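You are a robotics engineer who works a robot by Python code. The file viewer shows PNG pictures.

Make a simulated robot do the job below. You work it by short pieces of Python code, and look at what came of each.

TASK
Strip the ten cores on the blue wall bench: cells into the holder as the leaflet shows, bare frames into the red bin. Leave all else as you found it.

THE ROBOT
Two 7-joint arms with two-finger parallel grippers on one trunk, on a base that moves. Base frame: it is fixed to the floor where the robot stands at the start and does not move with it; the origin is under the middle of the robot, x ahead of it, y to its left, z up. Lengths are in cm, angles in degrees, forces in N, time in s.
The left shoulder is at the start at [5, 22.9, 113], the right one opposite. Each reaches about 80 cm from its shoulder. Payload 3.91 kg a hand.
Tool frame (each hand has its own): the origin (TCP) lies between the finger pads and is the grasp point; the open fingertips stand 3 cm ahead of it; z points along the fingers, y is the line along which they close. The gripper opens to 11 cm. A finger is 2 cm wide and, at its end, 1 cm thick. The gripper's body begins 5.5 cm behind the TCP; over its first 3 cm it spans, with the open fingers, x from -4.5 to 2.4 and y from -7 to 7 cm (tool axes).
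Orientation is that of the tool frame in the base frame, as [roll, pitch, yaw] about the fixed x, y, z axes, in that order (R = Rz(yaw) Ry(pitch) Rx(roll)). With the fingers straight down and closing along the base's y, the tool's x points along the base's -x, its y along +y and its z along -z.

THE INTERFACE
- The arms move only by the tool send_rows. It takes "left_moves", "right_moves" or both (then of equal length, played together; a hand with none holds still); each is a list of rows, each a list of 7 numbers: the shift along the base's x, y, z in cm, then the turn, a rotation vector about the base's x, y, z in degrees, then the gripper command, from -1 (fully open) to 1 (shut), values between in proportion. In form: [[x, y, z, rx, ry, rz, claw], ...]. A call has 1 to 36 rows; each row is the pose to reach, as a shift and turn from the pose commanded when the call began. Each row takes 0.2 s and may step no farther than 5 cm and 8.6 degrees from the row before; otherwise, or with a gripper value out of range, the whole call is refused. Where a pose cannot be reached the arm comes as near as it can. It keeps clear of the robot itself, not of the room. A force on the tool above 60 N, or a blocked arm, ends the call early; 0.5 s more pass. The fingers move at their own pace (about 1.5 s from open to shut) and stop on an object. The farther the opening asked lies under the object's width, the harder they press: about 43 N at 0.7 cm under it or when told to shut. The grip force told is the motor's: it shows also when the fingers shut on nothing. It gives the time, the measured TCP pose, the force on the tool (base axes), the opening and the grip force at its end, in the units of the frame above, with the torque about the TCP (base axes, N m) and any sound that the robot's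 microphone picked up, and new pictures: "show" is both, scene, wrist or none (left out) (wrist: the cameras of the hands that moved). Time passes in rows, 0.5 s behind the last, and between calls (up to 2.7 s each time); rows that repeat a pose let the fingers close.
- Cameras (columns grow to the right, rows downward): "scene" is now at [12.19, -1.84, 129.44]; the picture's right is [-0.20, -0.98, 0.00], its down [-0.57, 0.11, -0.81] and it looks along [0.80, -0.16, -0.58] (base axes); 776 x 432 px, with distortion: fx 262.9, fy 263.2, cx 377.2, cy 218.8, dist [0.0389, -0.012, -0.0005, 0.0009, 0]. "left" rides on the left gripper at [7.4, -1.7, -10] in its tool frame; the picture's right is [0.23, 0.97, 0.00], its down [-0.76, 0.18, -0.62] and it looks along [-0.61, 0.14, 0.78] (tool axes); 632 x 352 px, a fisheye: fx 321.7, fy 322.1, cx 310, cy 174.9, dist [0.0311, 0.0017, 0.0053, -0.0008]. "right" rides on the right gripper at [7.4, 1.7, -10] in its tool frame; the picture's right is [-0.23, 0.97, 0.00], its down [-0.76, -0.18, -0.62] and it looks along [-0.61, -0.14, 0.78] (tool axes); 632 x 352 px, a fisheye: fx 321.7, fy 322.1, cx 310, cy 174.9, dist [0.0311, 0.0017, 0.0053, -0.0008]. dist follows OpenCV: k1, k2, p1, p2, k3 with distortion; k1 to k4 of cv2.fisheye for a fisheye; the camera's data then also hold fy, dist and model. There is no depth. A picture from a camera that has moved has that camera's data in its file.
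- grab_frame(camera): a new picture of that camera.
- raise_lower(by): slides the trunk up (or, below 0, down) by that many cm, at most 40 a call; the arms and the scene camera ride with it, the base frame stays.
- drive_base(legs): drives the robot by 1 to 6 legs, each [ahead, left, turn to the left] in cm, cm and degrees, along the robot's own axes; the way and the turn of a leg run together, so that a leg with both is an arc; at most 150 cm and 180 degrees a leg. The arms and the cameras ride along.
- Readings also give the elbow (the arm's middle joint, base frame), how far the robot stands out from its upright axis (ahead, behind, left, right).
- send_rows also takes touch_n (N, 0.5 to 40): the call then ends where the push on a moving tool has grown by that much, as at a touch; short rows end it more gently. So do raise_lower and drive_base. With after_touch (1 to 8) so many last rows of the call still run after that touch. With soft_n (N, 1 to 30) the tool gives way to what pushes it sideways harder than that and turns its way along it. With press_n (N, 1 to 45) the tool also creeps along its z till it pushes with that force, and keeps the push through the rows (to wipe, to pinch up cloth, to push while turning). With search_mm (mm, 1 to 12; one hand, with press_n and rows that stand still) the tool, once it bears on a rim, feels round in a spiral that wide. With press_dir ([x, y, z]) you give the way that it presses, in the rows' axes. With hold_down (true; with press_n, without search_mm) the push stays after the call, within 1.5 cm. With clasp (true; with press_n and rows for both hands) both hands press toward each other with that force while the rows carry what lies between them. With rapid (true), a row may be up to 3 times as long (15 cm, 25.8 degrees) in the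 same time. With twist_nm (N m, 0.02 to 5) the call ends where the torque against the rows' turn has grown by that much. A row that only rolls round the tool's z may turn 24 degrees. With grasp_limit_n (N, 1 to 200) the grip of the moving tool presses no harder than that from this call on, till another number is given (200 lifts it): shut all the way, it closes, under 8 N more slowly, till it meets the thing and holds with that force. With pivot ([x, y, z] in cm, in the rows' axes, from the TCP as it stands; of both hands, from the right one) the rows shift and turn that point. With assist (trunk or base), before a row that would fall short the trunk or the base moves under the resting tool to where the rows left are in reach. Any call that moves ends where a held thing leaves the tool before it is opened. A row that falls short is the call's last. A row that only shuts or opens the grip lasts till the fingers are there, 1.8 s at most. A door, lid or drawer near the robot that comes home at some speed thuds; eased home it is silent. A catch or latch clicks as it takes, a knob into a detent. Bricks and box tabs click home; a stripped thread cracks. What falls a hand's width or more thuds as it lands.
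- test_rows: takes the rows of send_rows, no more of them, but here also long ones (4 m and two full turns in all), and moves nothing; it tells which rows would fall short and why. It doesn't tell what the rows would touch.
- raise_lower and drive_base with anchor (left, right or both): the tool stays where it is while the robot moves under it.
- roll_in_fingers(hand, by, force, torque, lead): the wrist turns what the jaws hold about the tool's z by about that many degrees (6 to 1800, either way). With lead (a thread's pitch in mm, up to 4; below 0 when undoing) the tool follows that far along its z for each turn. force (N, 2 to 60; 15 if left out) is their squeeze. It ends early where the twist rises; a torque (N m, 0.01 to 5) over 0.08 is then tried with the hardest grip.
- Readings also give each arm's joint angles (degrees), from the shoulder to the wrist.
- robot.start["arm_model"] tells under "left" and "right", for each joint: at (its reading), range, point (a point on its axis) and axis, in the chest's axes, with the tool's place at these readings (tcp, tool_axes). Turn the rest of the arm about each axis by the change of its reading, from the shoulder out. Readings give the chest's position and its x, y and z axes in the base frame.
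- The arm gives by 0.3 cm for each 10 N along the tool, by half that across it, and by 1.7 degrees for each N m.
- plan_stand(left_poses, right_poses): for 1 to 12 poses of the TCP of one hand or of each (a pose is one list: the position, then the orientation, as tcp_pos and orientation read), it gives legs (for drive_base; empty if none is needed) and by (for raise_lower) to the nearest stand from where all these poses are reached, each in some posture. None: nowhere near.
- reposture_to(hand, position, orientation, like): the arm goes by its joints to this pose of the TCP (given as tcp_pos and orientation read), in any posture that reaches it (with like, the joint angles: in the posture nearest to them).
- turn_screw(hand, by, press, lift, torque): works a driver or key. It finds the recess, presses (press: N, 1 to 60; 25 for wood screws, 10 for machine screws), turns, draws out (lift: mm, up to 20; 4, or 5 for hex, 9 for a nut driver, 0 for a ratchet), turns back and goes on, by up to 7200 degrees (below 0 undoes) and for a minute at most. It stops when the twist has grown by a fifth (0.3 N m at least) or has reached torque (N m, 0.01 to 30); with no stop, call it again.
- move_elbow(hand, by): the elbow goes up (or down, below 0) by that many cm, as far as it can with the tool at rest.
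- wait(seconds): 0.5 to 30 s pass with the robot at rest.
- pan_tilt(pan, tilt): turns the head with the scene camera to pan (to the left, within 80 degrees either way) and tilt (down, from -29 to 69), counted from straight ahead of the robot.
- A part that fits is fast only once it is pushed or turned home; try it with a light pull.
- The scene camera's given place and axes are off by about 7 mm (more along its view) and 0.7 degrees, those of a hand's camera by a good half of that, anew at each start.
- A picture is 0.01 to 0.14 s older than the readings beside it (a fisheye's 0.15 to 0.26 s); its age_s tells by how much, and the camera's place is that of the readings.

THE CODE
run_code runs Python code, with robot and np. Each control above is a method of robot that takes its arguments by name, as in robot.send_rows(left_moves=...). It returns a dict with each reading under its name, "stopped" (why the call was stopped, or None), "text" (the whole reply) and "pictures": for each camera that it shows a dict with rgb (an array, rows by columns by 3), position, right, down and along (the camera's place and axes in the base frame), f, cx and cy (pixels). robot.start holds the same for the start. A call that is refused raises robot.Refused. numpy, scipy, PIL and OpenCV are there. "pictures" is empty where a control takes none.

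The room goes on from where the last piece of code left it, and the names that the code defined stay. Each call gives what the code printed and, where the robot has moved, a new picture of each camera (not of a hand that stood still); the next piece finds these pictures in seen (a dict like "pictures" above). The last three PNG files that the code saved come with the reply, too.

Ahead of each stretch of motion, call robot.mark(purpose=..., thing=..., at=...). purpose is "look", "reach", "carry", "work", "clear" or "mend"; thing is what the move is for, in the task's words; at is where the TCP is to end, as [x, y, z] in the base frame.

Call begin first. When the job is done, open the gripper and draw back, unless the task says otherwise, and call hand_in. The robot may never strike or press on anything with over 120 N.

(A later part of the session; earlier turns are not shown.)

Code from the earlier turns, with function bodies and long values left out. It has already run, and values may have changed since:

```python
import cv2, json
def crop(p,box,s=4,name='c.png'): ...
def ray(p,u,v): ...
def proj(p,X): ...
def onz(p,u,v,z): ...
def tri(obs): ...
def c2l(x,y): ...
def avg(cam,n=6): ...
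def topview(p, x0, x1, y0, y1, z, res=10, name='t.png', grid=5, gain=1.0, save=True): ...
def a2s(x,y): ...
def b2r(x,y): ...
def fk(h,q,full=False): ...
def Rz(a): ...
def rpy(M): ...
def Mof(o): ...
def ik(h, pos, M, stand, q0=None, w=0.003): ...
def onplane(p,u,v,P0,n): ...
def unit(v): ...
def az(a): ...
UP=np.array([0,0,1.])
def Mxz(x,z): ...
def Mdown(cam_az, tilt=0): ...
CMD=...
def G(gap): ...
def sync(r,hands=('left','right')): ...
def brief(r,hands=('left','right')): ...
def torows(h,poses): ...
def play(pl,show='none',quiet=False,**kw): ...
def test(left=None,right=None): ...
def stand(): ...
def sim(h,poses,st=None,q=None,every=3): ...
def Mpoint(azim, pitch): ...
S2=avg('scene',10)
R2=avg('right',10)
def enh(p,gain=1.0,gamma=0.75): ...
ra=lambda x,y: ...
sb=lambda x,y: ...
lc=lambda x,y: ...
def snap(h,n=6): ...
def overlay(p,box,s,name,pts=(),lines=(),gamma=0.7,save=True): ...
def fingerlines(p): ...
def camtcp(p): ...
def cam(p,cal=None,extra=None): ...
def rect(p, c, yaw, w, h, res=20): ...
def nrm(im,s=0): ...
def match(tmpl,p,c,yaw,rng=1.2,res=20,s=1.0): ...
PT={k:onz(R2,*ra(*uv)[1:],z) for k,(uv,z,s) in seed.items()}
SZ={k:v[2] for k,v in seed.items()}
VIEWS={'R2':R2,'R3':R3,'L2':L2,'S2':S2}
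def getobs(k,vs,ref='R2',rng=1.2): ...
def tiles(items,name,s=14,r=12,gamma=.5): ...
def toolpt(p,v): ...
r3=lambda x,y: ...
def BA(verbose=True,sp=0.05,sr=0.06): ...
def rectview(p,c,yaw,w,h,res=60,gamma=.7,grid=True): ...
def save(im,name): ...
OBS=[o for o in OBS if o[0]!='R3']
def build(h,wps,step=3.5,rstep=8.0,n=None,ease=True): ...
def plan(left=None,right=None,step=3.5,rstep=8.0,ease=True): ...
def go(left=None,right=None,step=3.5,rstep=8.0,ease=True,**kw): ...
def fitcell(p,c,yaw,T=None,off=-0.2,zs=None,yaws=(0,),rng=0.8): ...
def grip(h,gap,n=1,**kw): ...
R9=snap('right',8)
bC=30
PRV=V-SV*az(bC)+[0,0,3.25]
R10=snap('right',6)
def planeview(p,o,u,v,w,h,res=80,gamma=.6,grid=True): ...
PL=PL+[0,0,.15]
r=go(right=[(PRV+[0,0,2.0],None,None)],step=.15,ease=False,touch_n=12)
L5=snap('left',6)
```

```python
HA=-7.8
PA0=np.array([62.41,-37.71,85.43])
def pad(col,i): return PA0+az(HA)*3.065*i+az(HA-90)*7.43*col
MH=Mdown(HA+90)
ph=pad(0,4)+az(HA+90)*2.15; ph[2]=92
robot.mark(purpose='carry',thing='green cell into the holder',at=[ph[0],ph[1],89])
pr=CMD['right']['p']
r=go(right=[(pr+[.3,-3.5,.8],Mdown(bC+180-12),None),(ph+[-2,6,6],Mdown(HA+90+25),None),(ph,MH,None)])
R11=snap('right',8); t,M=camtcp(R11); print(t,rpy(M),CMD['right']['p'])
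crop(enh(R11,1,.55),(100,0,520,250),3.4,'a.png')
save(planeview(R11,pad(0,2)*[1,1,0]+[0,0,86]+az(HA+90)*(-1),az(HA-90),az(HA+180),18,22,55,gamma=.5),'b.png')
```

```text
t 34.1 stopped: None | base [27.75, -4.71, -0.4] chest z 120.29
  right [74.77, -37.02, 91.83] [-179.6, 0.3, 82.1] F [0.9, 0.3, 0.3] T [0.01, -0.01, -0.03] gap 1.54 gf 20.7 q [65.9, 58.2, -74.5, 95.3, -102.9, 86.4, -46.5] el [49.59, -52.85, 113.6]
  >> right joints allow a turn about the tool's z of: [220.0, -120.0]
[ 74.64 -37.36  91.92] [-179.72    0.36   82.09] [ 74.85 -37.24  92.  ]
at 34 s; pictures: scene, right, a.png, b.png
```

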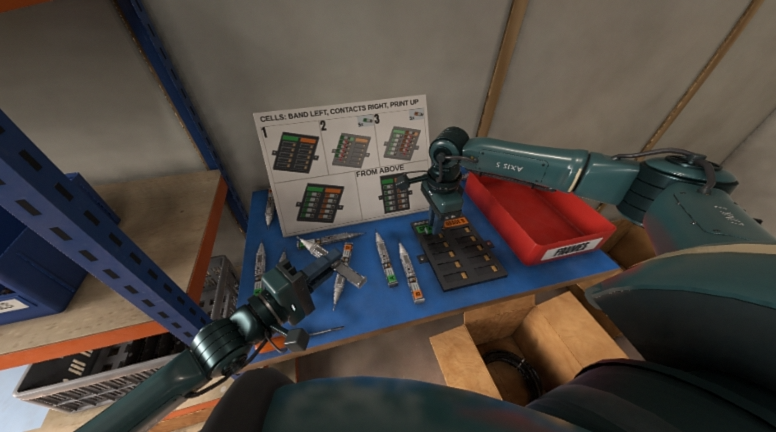

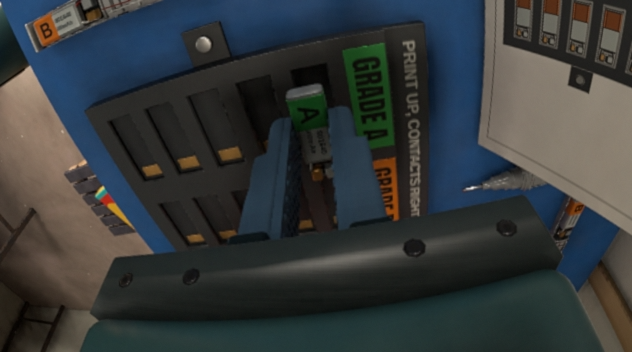

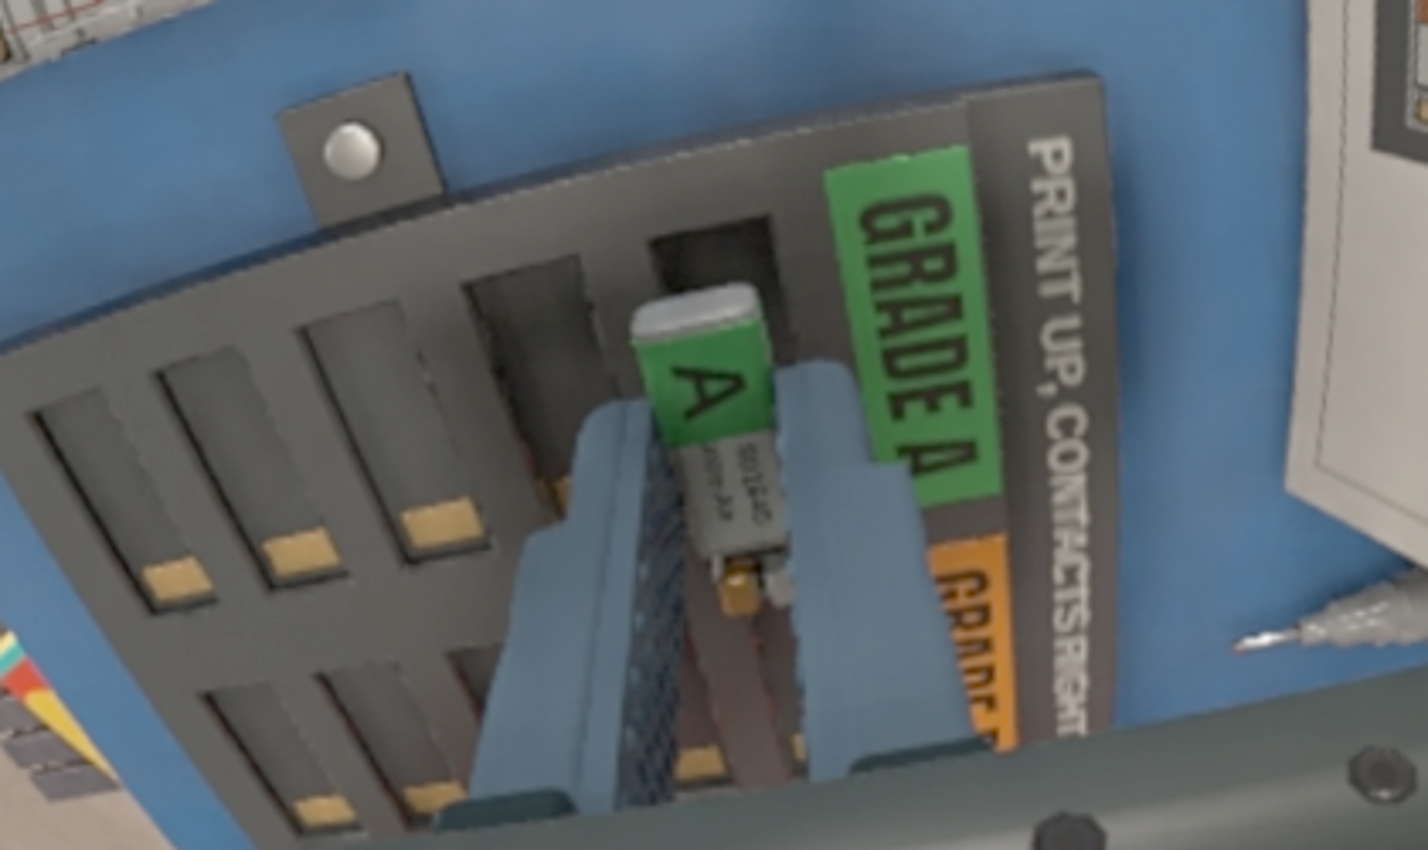

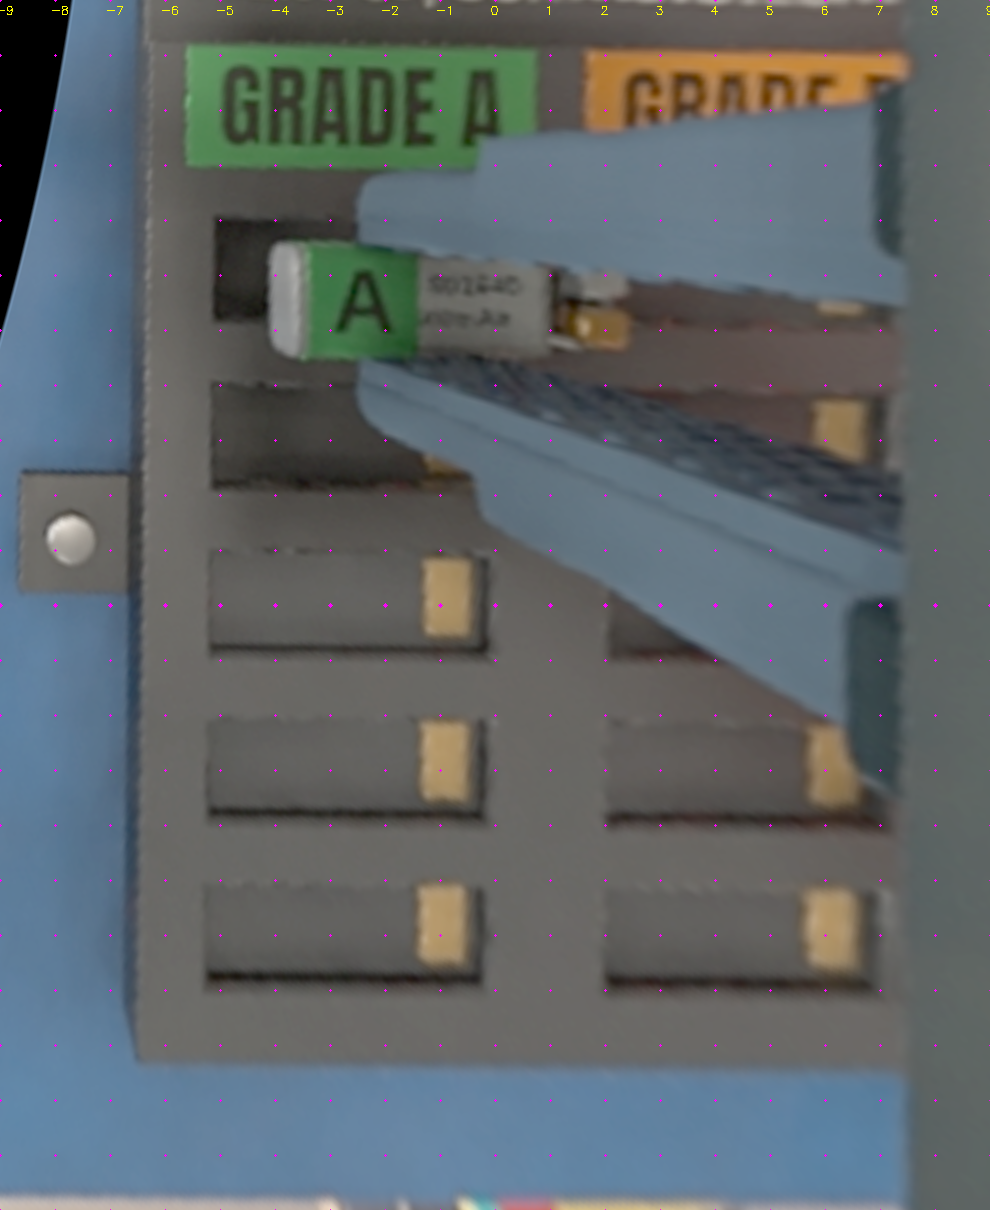

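```python
VIEWS['R11']=R11;VIEWS['R9']=R9;VIEWS['R10']=R10
OBS=[o for o in OBS if not(o[1] in('pb3','pa3','pa4'))]
def addobs(v,ks,ref='R2',thr=.85,rng=1.0):
    for k in ks:
        c0=onz(cam(VIEWS[ref]),*[o[2] for o in OBS if o[0]==ref and o[1]==k][0],PT[k][2])
        t=rect(cam(VIEWS[ref]),c0,-7,SZ[k],SZ[k]); X,sc=match(t,cam(VIEWS[v]),c0,-7,rng); print(v,k,X-c0,round(sc,2))
        if sc>thr: OBS.append((v,k,proj(cam(VIEWS[v]),X),sc))
addobs('R11',['B8','screw','pa0','pa1','pa2','pb0','GA'])
addobs('R9',['B8','screw','pa0','pa1','pa2','pb0','pb1'])
addobs('R10',['A7','screw','pa2','GA'])
BA(sp=.1,sr=.1)
for k in PT: print(k,PT[k])
```

```text
R11 B8 [-0.06 -0.38  0.  ] 0.91
R11 screw [ 0.03 -0.5   0.  ] 0.81
R11 pa0 [-0.26 -0.33  0.  ] 0.94
R11 pa1 [-0.26 -0.37  0.  ] 0.96
R11 pa2 [-0.31 -0.41  0.  ] 0.97
R11 pb0 [-0.37 -0.27  0.  ] 0.97
R11 GA [-0.25 -0.53  0.  ] 0.77
R9 B8 [ 0.08 -0.04  0.  ] 0.94
R9 screw [ 0.17 -0.04  0.  ] 0.93
R9 pa0 [ 0.09 -0.12  0.  ] 0.97
R9 pa1 [ 0.08 -0.11  0.  ] 0.97
R9 pa2 [ 0.09 -0.1   0.  ] 0.96
R9 pb0 [ 0.09 -0.17  0.  ] 0.98
R9 pb1 [ 0.05 -0.15  0.  ] 0.97
R10 A7 [-0.07  0.2   0.  ] 0.95
R10 screw [-0.06  0.19  0.  ] 0.95
R10 pa2 [-0.09  0.15  0.  ] 0.97
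R10 GA [-0.11  0.21  0.  ] 0.96
{'right': array([-0.08, -0.02, -0.19,  0.01, -0.26, -0.11]), 'left': array([-0.21, -0.32,  0.05,  0.43, -0.18,  0.31]), 'scene': array([ 0.04,  0.06, -0.44, -0.13, -0.18,  0.58])} 0.9580296698379889
{'L2': np.float64(0.13), 'R10': np.float64(0.04), 'R11': np.float64(0.2), 'R2': np.float64(0.16), 'R5': np.float64(0.07), 'R9': np.float64(0.12), 'S2': np.float64(0.11)}
{'L2': [-0.09, -0.03, -0.04, 0.01, 0.05, -0.06], 'R10': [0.02, -0.09, 0.04, -0.04, -0.01, -0.01], 'R11': [0.1, 0.23, 0.02, 0.04, 0.0, 0.03], 'R2': [-0.06, 0.08, 0.01, 0.07, 0.02, -0.0], 'R5': [0.1, -0.09, 0.02, -0.06, -0.02, -0.02], 'R9': [-0.05, -0.03, -0.06, -0.0, 0.01, -0.03], 'S2': [-0.01, 0.0, 0.0, 0.01, -0.0, -0.01]}
[[-0.1, -0.5], [0.5, 0.3], [0.2, -0.4], [-0.3, 0.1], [0.5, 1.2], [-0.1, -0.3], [-0.6, -0.4], [-0.3, 0.6], [0.0, -0.5], [0.4, -0.7], [0.1, 0.3], [0.4, 0.1], [-1.9, 0.8], [1.4, 0.1]]
sd [0.05 0.05 0.05 0.19 0.18 0.13 0.07 0.08 0.05 0.31 0.23 0.15]
A6 [ 65.19 -18.18  86.05]
A7 [ 67.66 -22.59  86.07]
B8 [ 62.06 -26.06  86.05]
screw [ 70.37 -31.72  85.32]
GA [ 77.67 -37.82  86.24]
pa0 [ 62.35 -37.76  85.64]
pa1 [ 65.37 -38.22  85.62]
pa2 [ 68.41 -38.64  85.65]
pa3 [ 71.56 -38.94  85.53]
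pa4 [ 74.54 -39.36  85.61]
pb0 [ 61.31 -44.97  85.72]
pb1 [ 64.33 -45.46  85.68]
pb2 [ 67.42 -45.92  85.7 ]
pb3 [ 70.47 -46.1   85.77]
B3 [70.87  1.47 86.18]
A2 [75.56  4.82 86.18]
red6 [ 68.25 -18.16  85.92]
red7 [ 70.76 -22.48  85.93]
red8 [ 65.16 -25.99  85.98]
tip6 [ 80.77 -21.43  85.48]
tip7 [ 83.49 -25.07  85.43]
tip8 [ 77.69 -29.09  85.5 ]
at 34 s; pictures: none, as the robot has not moved
```

```python
ZH=86.1
U=az(HA-90);W=az(HA+180)
o=pad(0,1)*[1,1,0]+[0,0,ZH]
save(planeview(R11,o+U*1.0,U,W,14,10,100,gamma=.45),'a.png')
t,M=camtcp(R11)
im1=planeview(R11,t+M@[0,0,2.45],-M[:,0],-M[:,1],7,3,200,gamma=.5)
tl,Ml=camtcp(L5)
im2=planeview(L5,tl+Ml@[0,0,1.4]+az(bC+90)*.8-az(bC)*3.7+[0,0,1],az(bC),-UP,7,5,200,gamma=.45)
save(np.vstack([im1,im2]),'b.png')
save(planeview(R2,o+U*1.0,U,W,14,10,100,gamma=.45),'c.png')
```

```text
at 34 s; pictures: a.png, b.png, c.png
```

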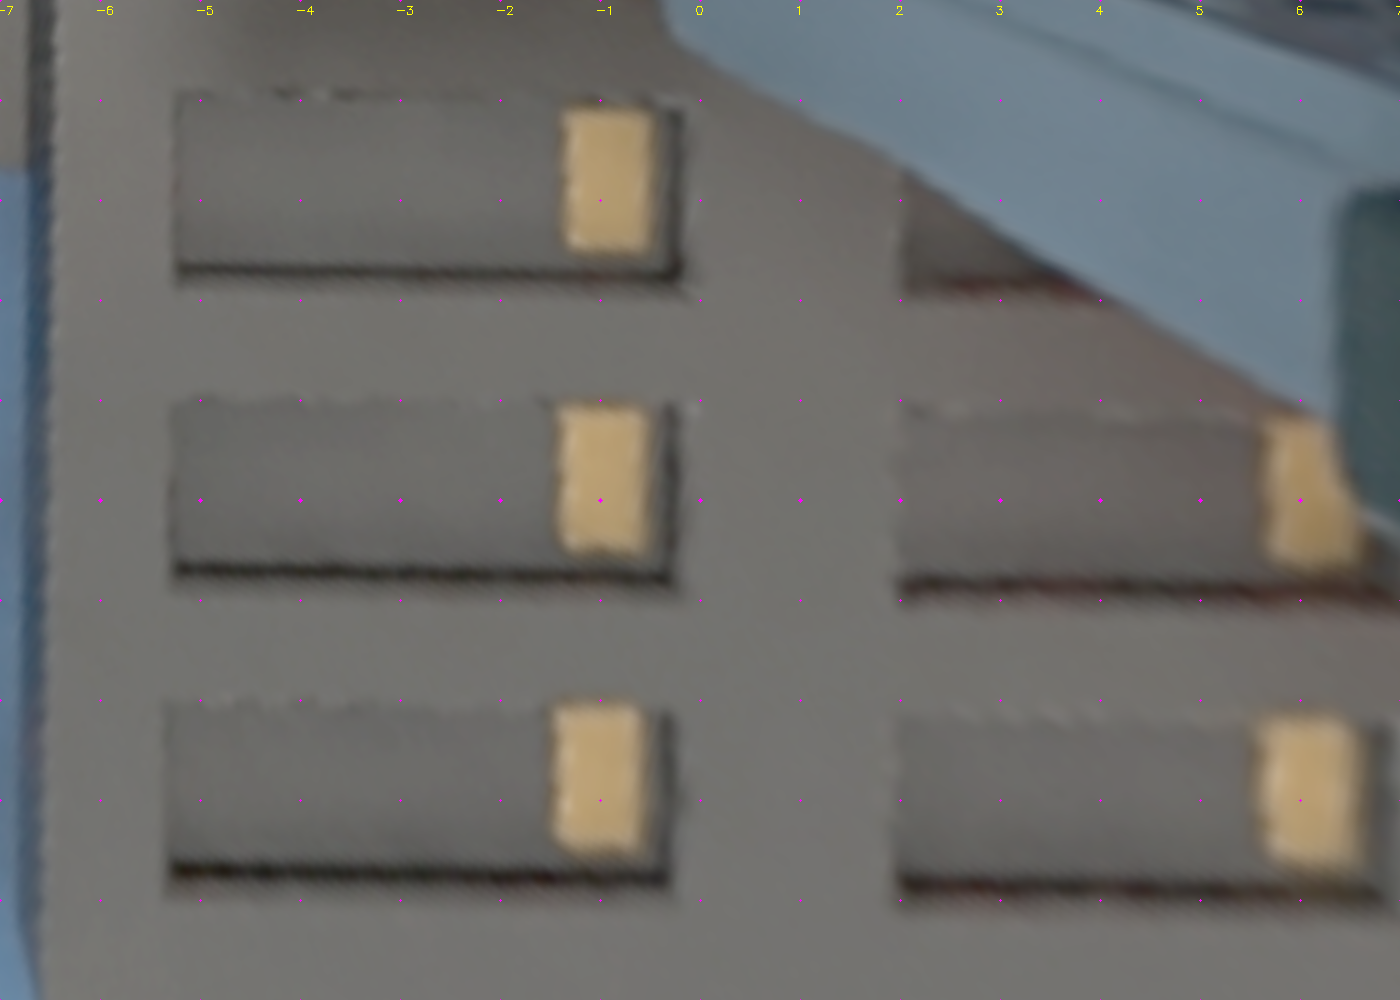

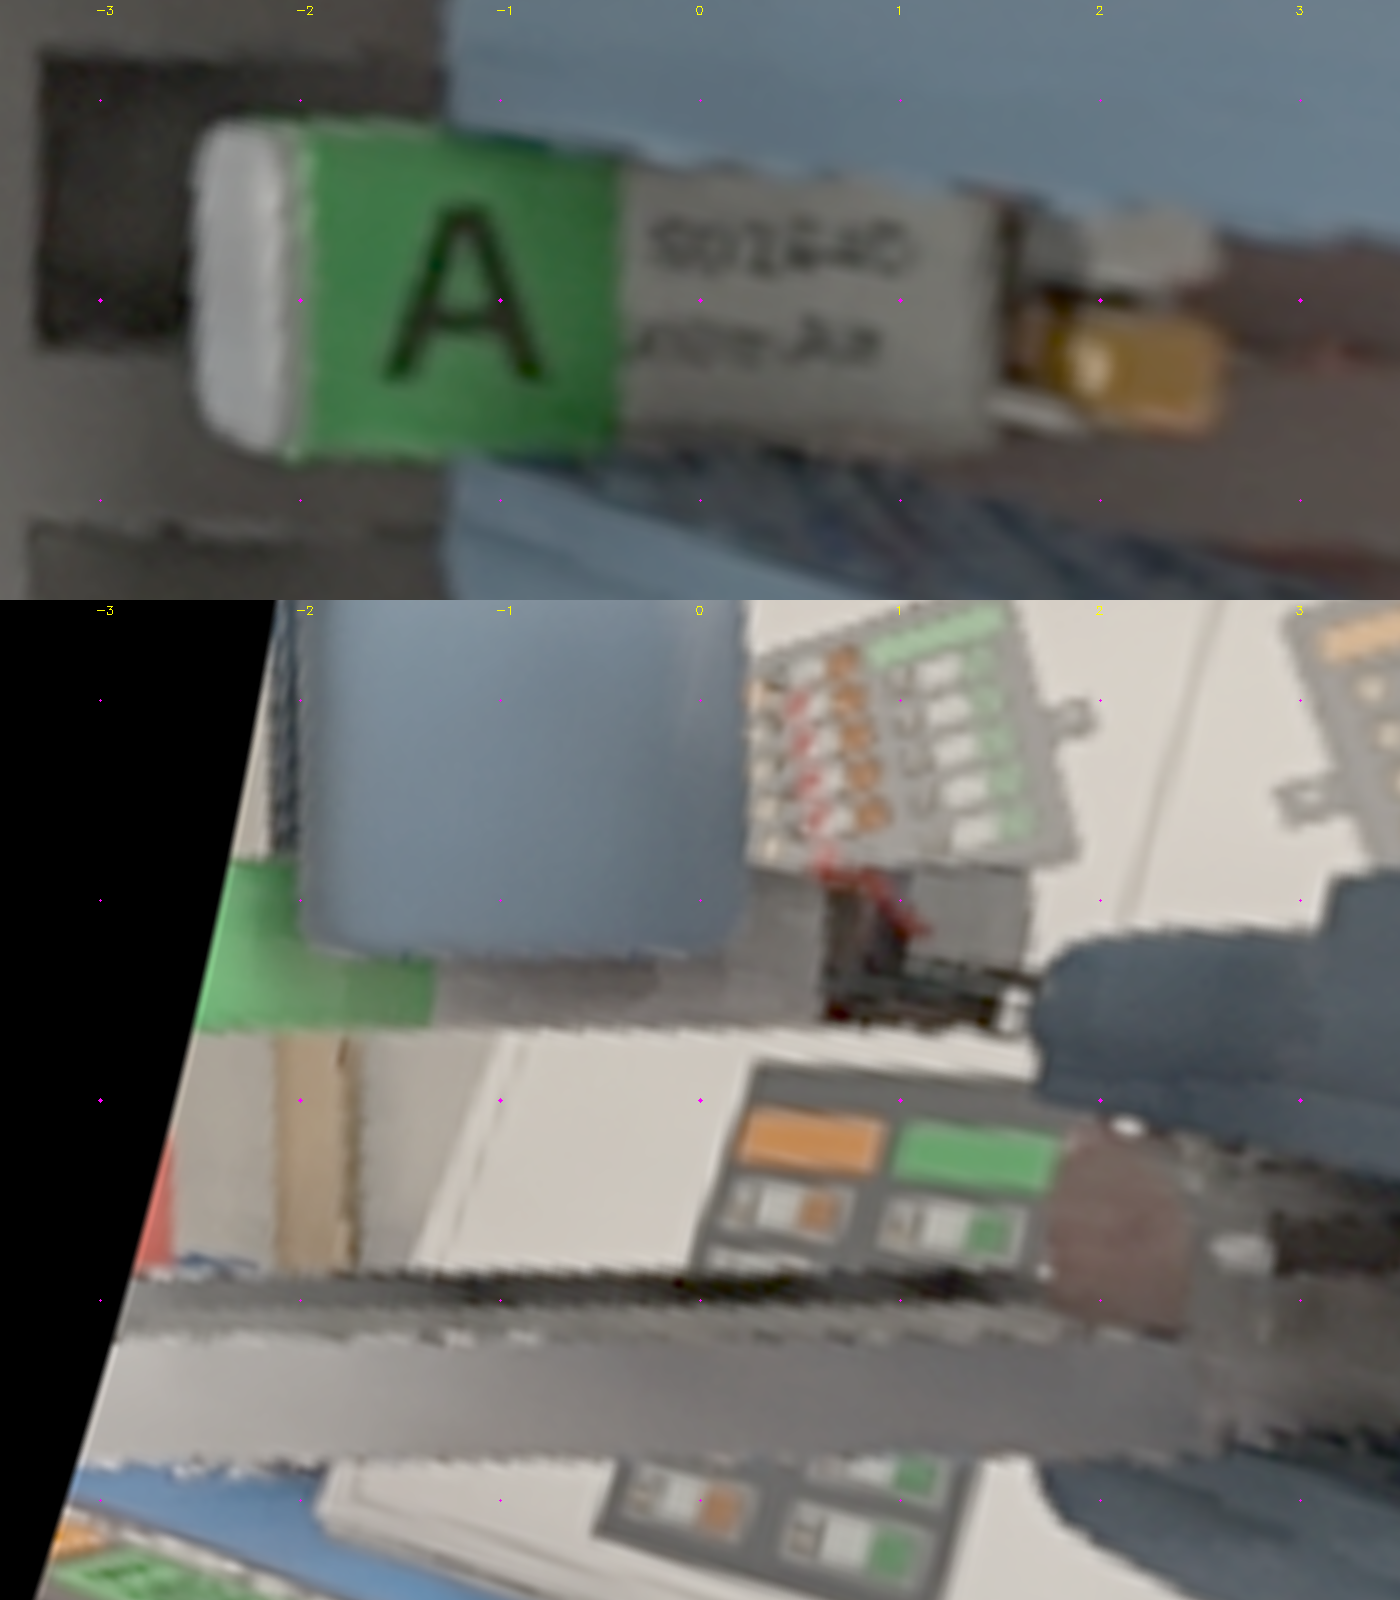

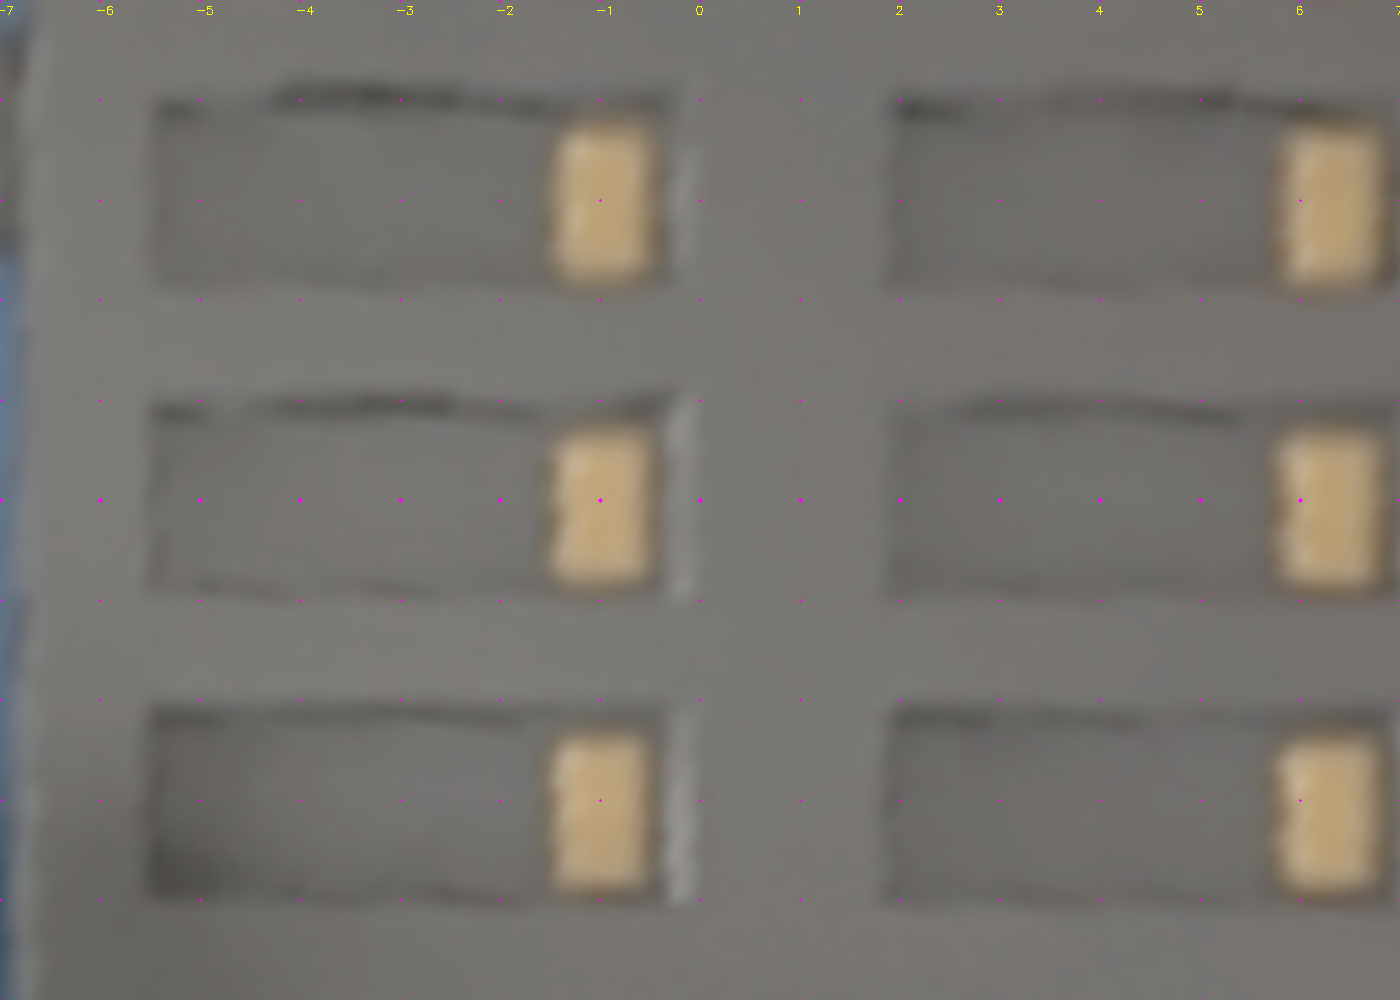

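```python
HM=dict(L=5.36,W=1.98,pr=3.04,pc=7.33)
def pocket(H,col,i):  # H: (x,y,z,yaw) of pocket A0's middle on the top face
    return np.array(H[:3])+az(H[3])*HM['pr']*i+az(H[3]-90)*HM['pc']*col
def rims(H):
    out=[]
    for c in(0,1):
        for i in range(5):
            o=pocket(H,c,i);u=az(H[3]-90)*HM['L']/2;w=az(H[3])*HM['W']/2
            out.append([o-u-w,o+u-w,o+u+w,o-u+w,o-u-w])
    return out
def holderview(p,H,col,i,w=14,h=11,res=100,gamma=.45,shift=(0,0)):
    U=az(H[3]-90);W=az(H[3]+180); o=pocket(H,col,i)+U*shift[0]+W*shift[1]
    im=planeview(p,o,U,W,w,h,res,gamma,grid=False)
    for rr in rims(H):
        q=np.array([[((X-o)@U+w/2)*res,((X-o)@W+h/2)*res] for X in rr])
        for a,b in zip(q[:-1],q[1:]):
            n=int(np.linalg.norm(b-a)/res/.33)
            for s in np.linspace(0,1,n+1): cv2.circle(im,tuple(np.round(a+(b-a)*s).astype(int).tolist()),1,(255,255,0),-1)
    return im
c1=o+U*(1.0-2.63)+W*(-0.05)
H=np.r_[c1-az(-8.55)*HM['pr'],-8.55]; print(H)
save(holderview(R11,H,0,2,16,19,70,shift=(3,-1)),'a.png')
```

```text
[ 62.71 -36.07  86.1   -8.55]
at 34 s; pictures: a.png
```

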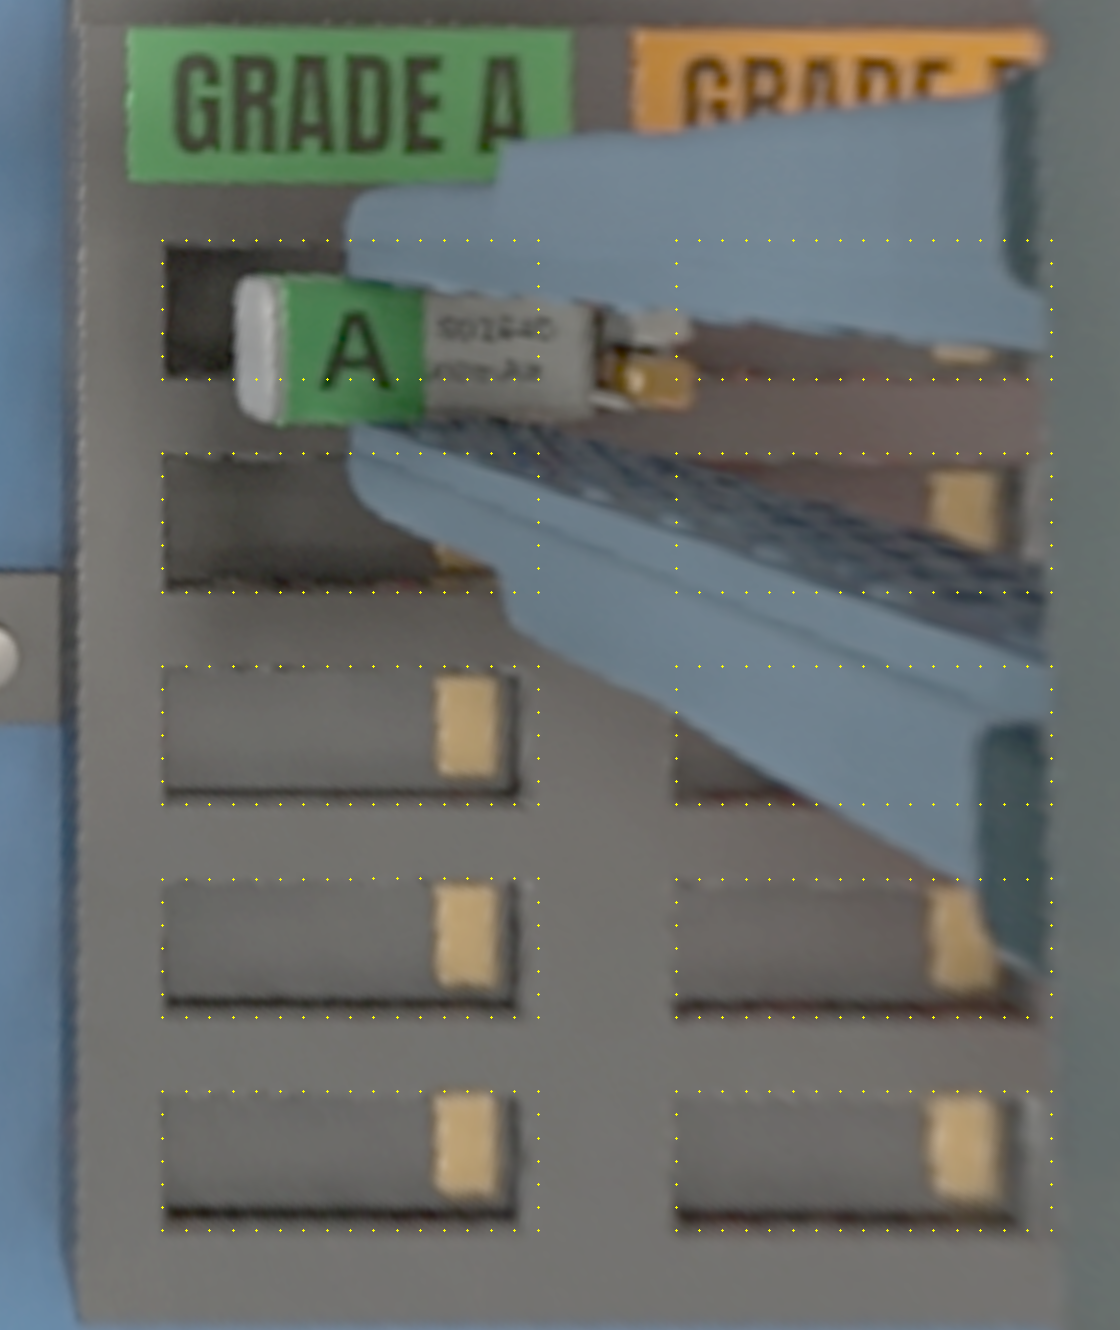

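```python
t,M=camtcp(R11)
tgt=pocket(H,0,4)+az(H[3]+180)*.03-az(H[3]-90)*.31; tgt[2]=89.8
dp=tgt-t; print(dp)
Mn=Rz(H[3]+90-rpy(M)[2])@CMD['right']['M']
r=go(right=[(CMD['right']['p']+dp,Mn,None)],step=1.2)
R12=snap('right',8); t2,M2=camtcp(R12); print(t2,rpy(M2),CMD['right']['p'])
H2=H.copy(); H2[:3]+=t2-tgt
save(holderview(R12,H2,0,3,12,12,100,shift=(1,-1)),'a.png')
```

```text
[ 0.11 -0.2  -2.12]
t 35.3 stopped: None | base [27.75, -4.71, -0.4] chest z 120.29
  right [74.99, -37.24, 89.99] [-179.6, 0.3, 81.7] F [-0.3, -0.5, 0.0] T [-0.02, 0.01, 0.02] gap 1.54 gf 20.9 q [64.0, 57.4, -75.3, 93.4, -104.2, 84.0, -46.8] el [49.49, -52.47, 112.58]
  >> right joints allow a turn about the tool's z of: [220.0, -120.0]
[ 74.86 -37.33  89.86] [-179.66    0.4    81.58] [ 74.96 -37.44  89.88]
at 35 s; pictures: scene, right, a.png
```

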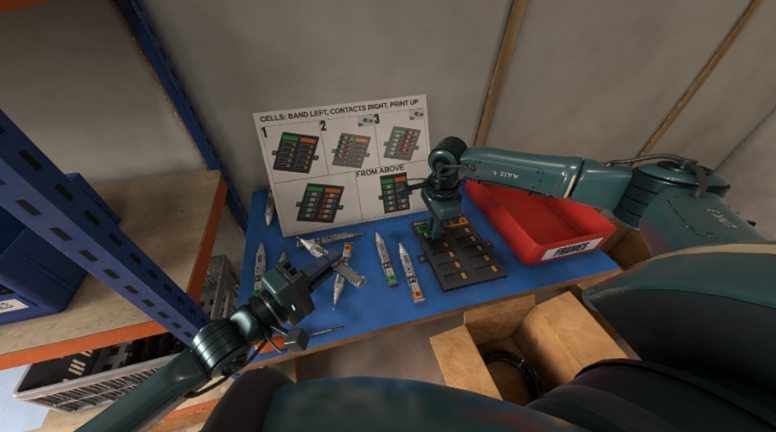

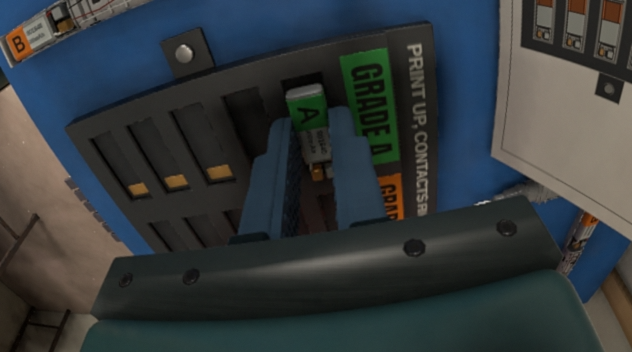

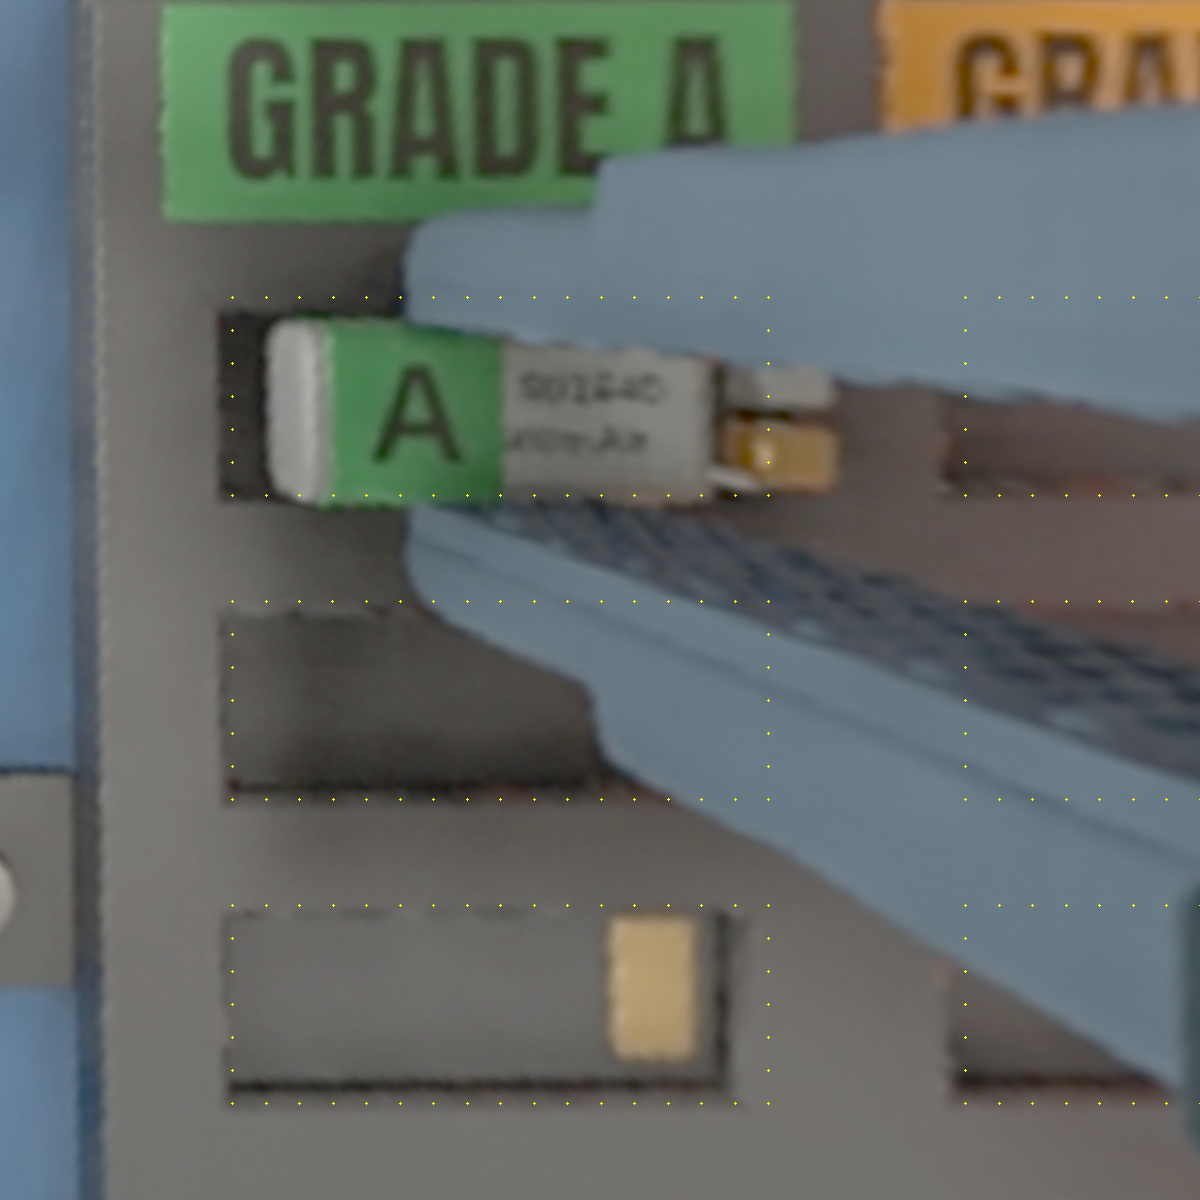

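```python
U=az(-8.1-90);W=az(-8.1+180)
p0=CMD['right']['p'].copy(); p1=p0-U*.08+W*.08
r=go(right=[(p1-[0,0,.2],None,None),(p1-[0,0,1.3],None,None)],step=.2,ease=False,touch_n=3)
R13=snap('right',8); t3,M3=camtcp(R13); print(t3,p0)
H3=H2.copy(); H3[2]=85.95
save(holderview(R13,H3,0,3,12,12,100,shift=(1,-1)),'a.png')
```

```text
t 37.0 stopped: stopped in row 6 (right hand): the force on the tool changed by as much as was asked; the commanded pose now lies on the row's line, as far along as the tool got | base [27.75, -4.71, -0.4] chest z 120.33
  right [74.87, -37.05, 89.27] [-179.6, 0.3, 81.7] F [-0.4, -0.3, 0.6] T [-0.03, 0.01, 0.03] gap 1.54 gf 20.6 q [64.7, 57.2, -77.3, 93.1, -104.0, 82.5, -46.4] el [49.84, -52.19, 112.96]
  >> right joints allow a turn about the tool's z of: [220.0, -120.0]
  >> stopped in row 6 (right hand): the force on the tool changed by as much as was asked; the commanded pose now lies on the row's line, as far along as the tool got
[ 74.84 -37.27  89.05] [ 74.96 -37.44  89.88]
at 37 s; pictures: scene, right, a.png
```

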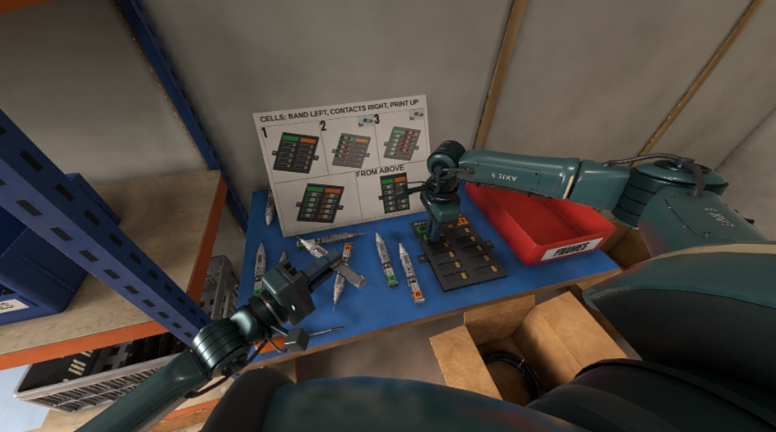

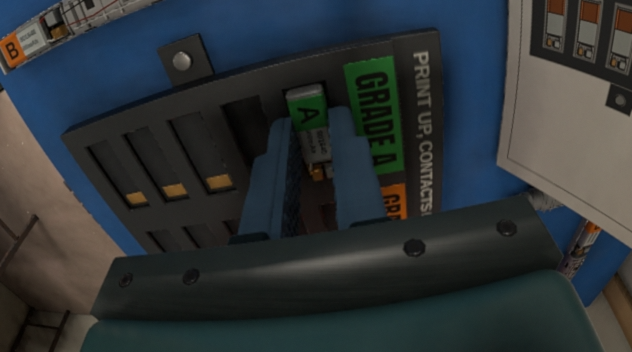

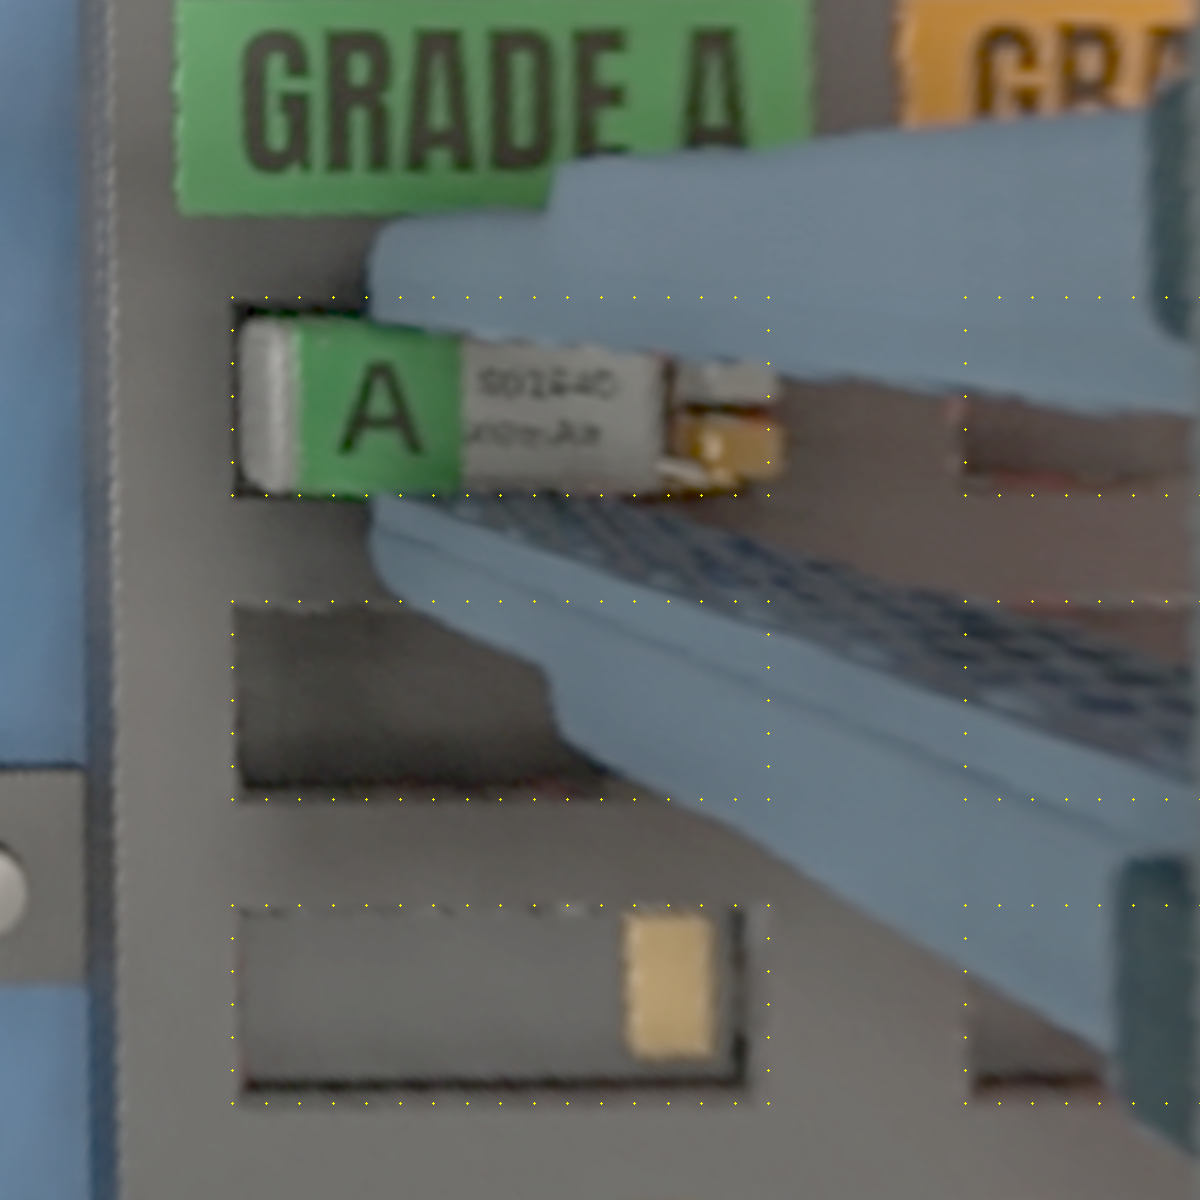

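```python
p=CMD['right']['p'].copy()
robot.mark(purpose='clear',thing='green cell in the holder',at=(p+[0,0,3]).tolist())
r=grip('right',2.3,1,quiet=True)
r=go(right=[(p+[0,0,1.0],None,None),(p+[-.3,.6,3.5],None,G(3.2))],step=2)
R14=snap('right',8)
save(holderview(R14,H3,0,3,12,12,100,shift=(1,-1)),'a.png')
```

```text
t 38.7 stopped: None | base [27.75, -4.71, -0.4] chest z 120.34
  right [74.48, -36.58, 92.76] [-179.5, 0.4, 81.6] F [-0.2, -0.1, 0.1] T [-0.01, 0.02, 0.02] gap 3.11 gf 0.0 q [67.6, 58.3, -75.6, 96.6, -102.0, 87.1, -44.6] el [49.27, -52.85, 114.47]
  >> right joints allow a turn about the tool's z of: [220.0, -120.0]
at 39 s; pictures: scene, right, a.png
```

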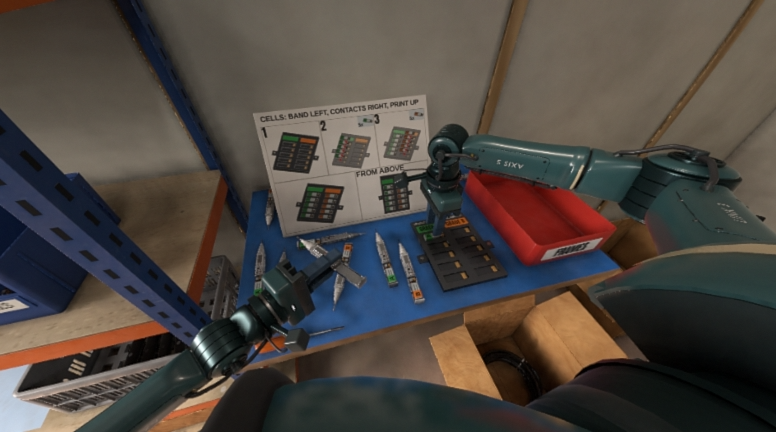

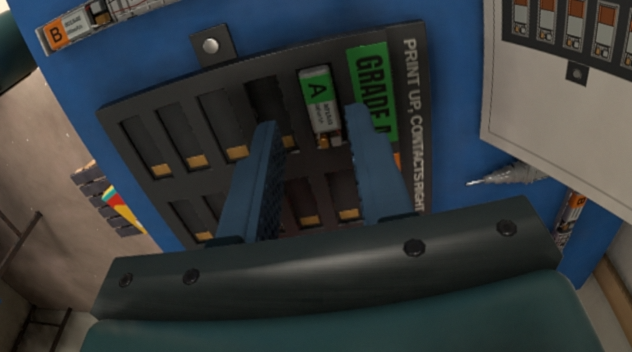

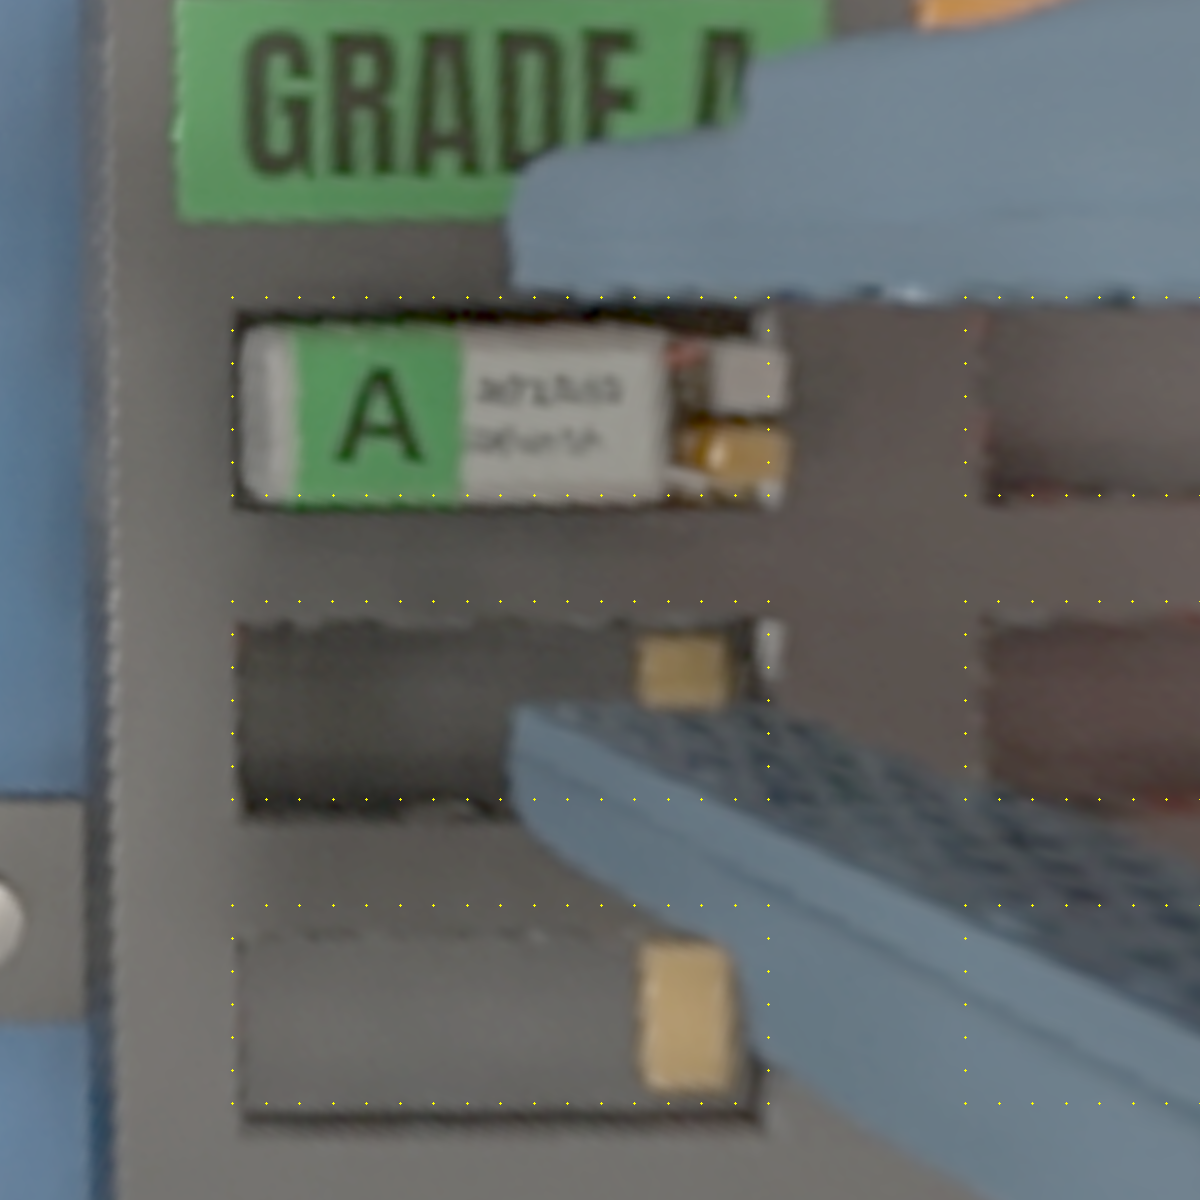

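```python
S3=avg('scene',8); S3['hand']='scene'
crop(enh(S2),(455,145,630,280),7,'a.png')
crop(enh(R2),(0,50,180,270),5,'b.png')
```

```text
at 39 s; pictures: a.png, b.png
```

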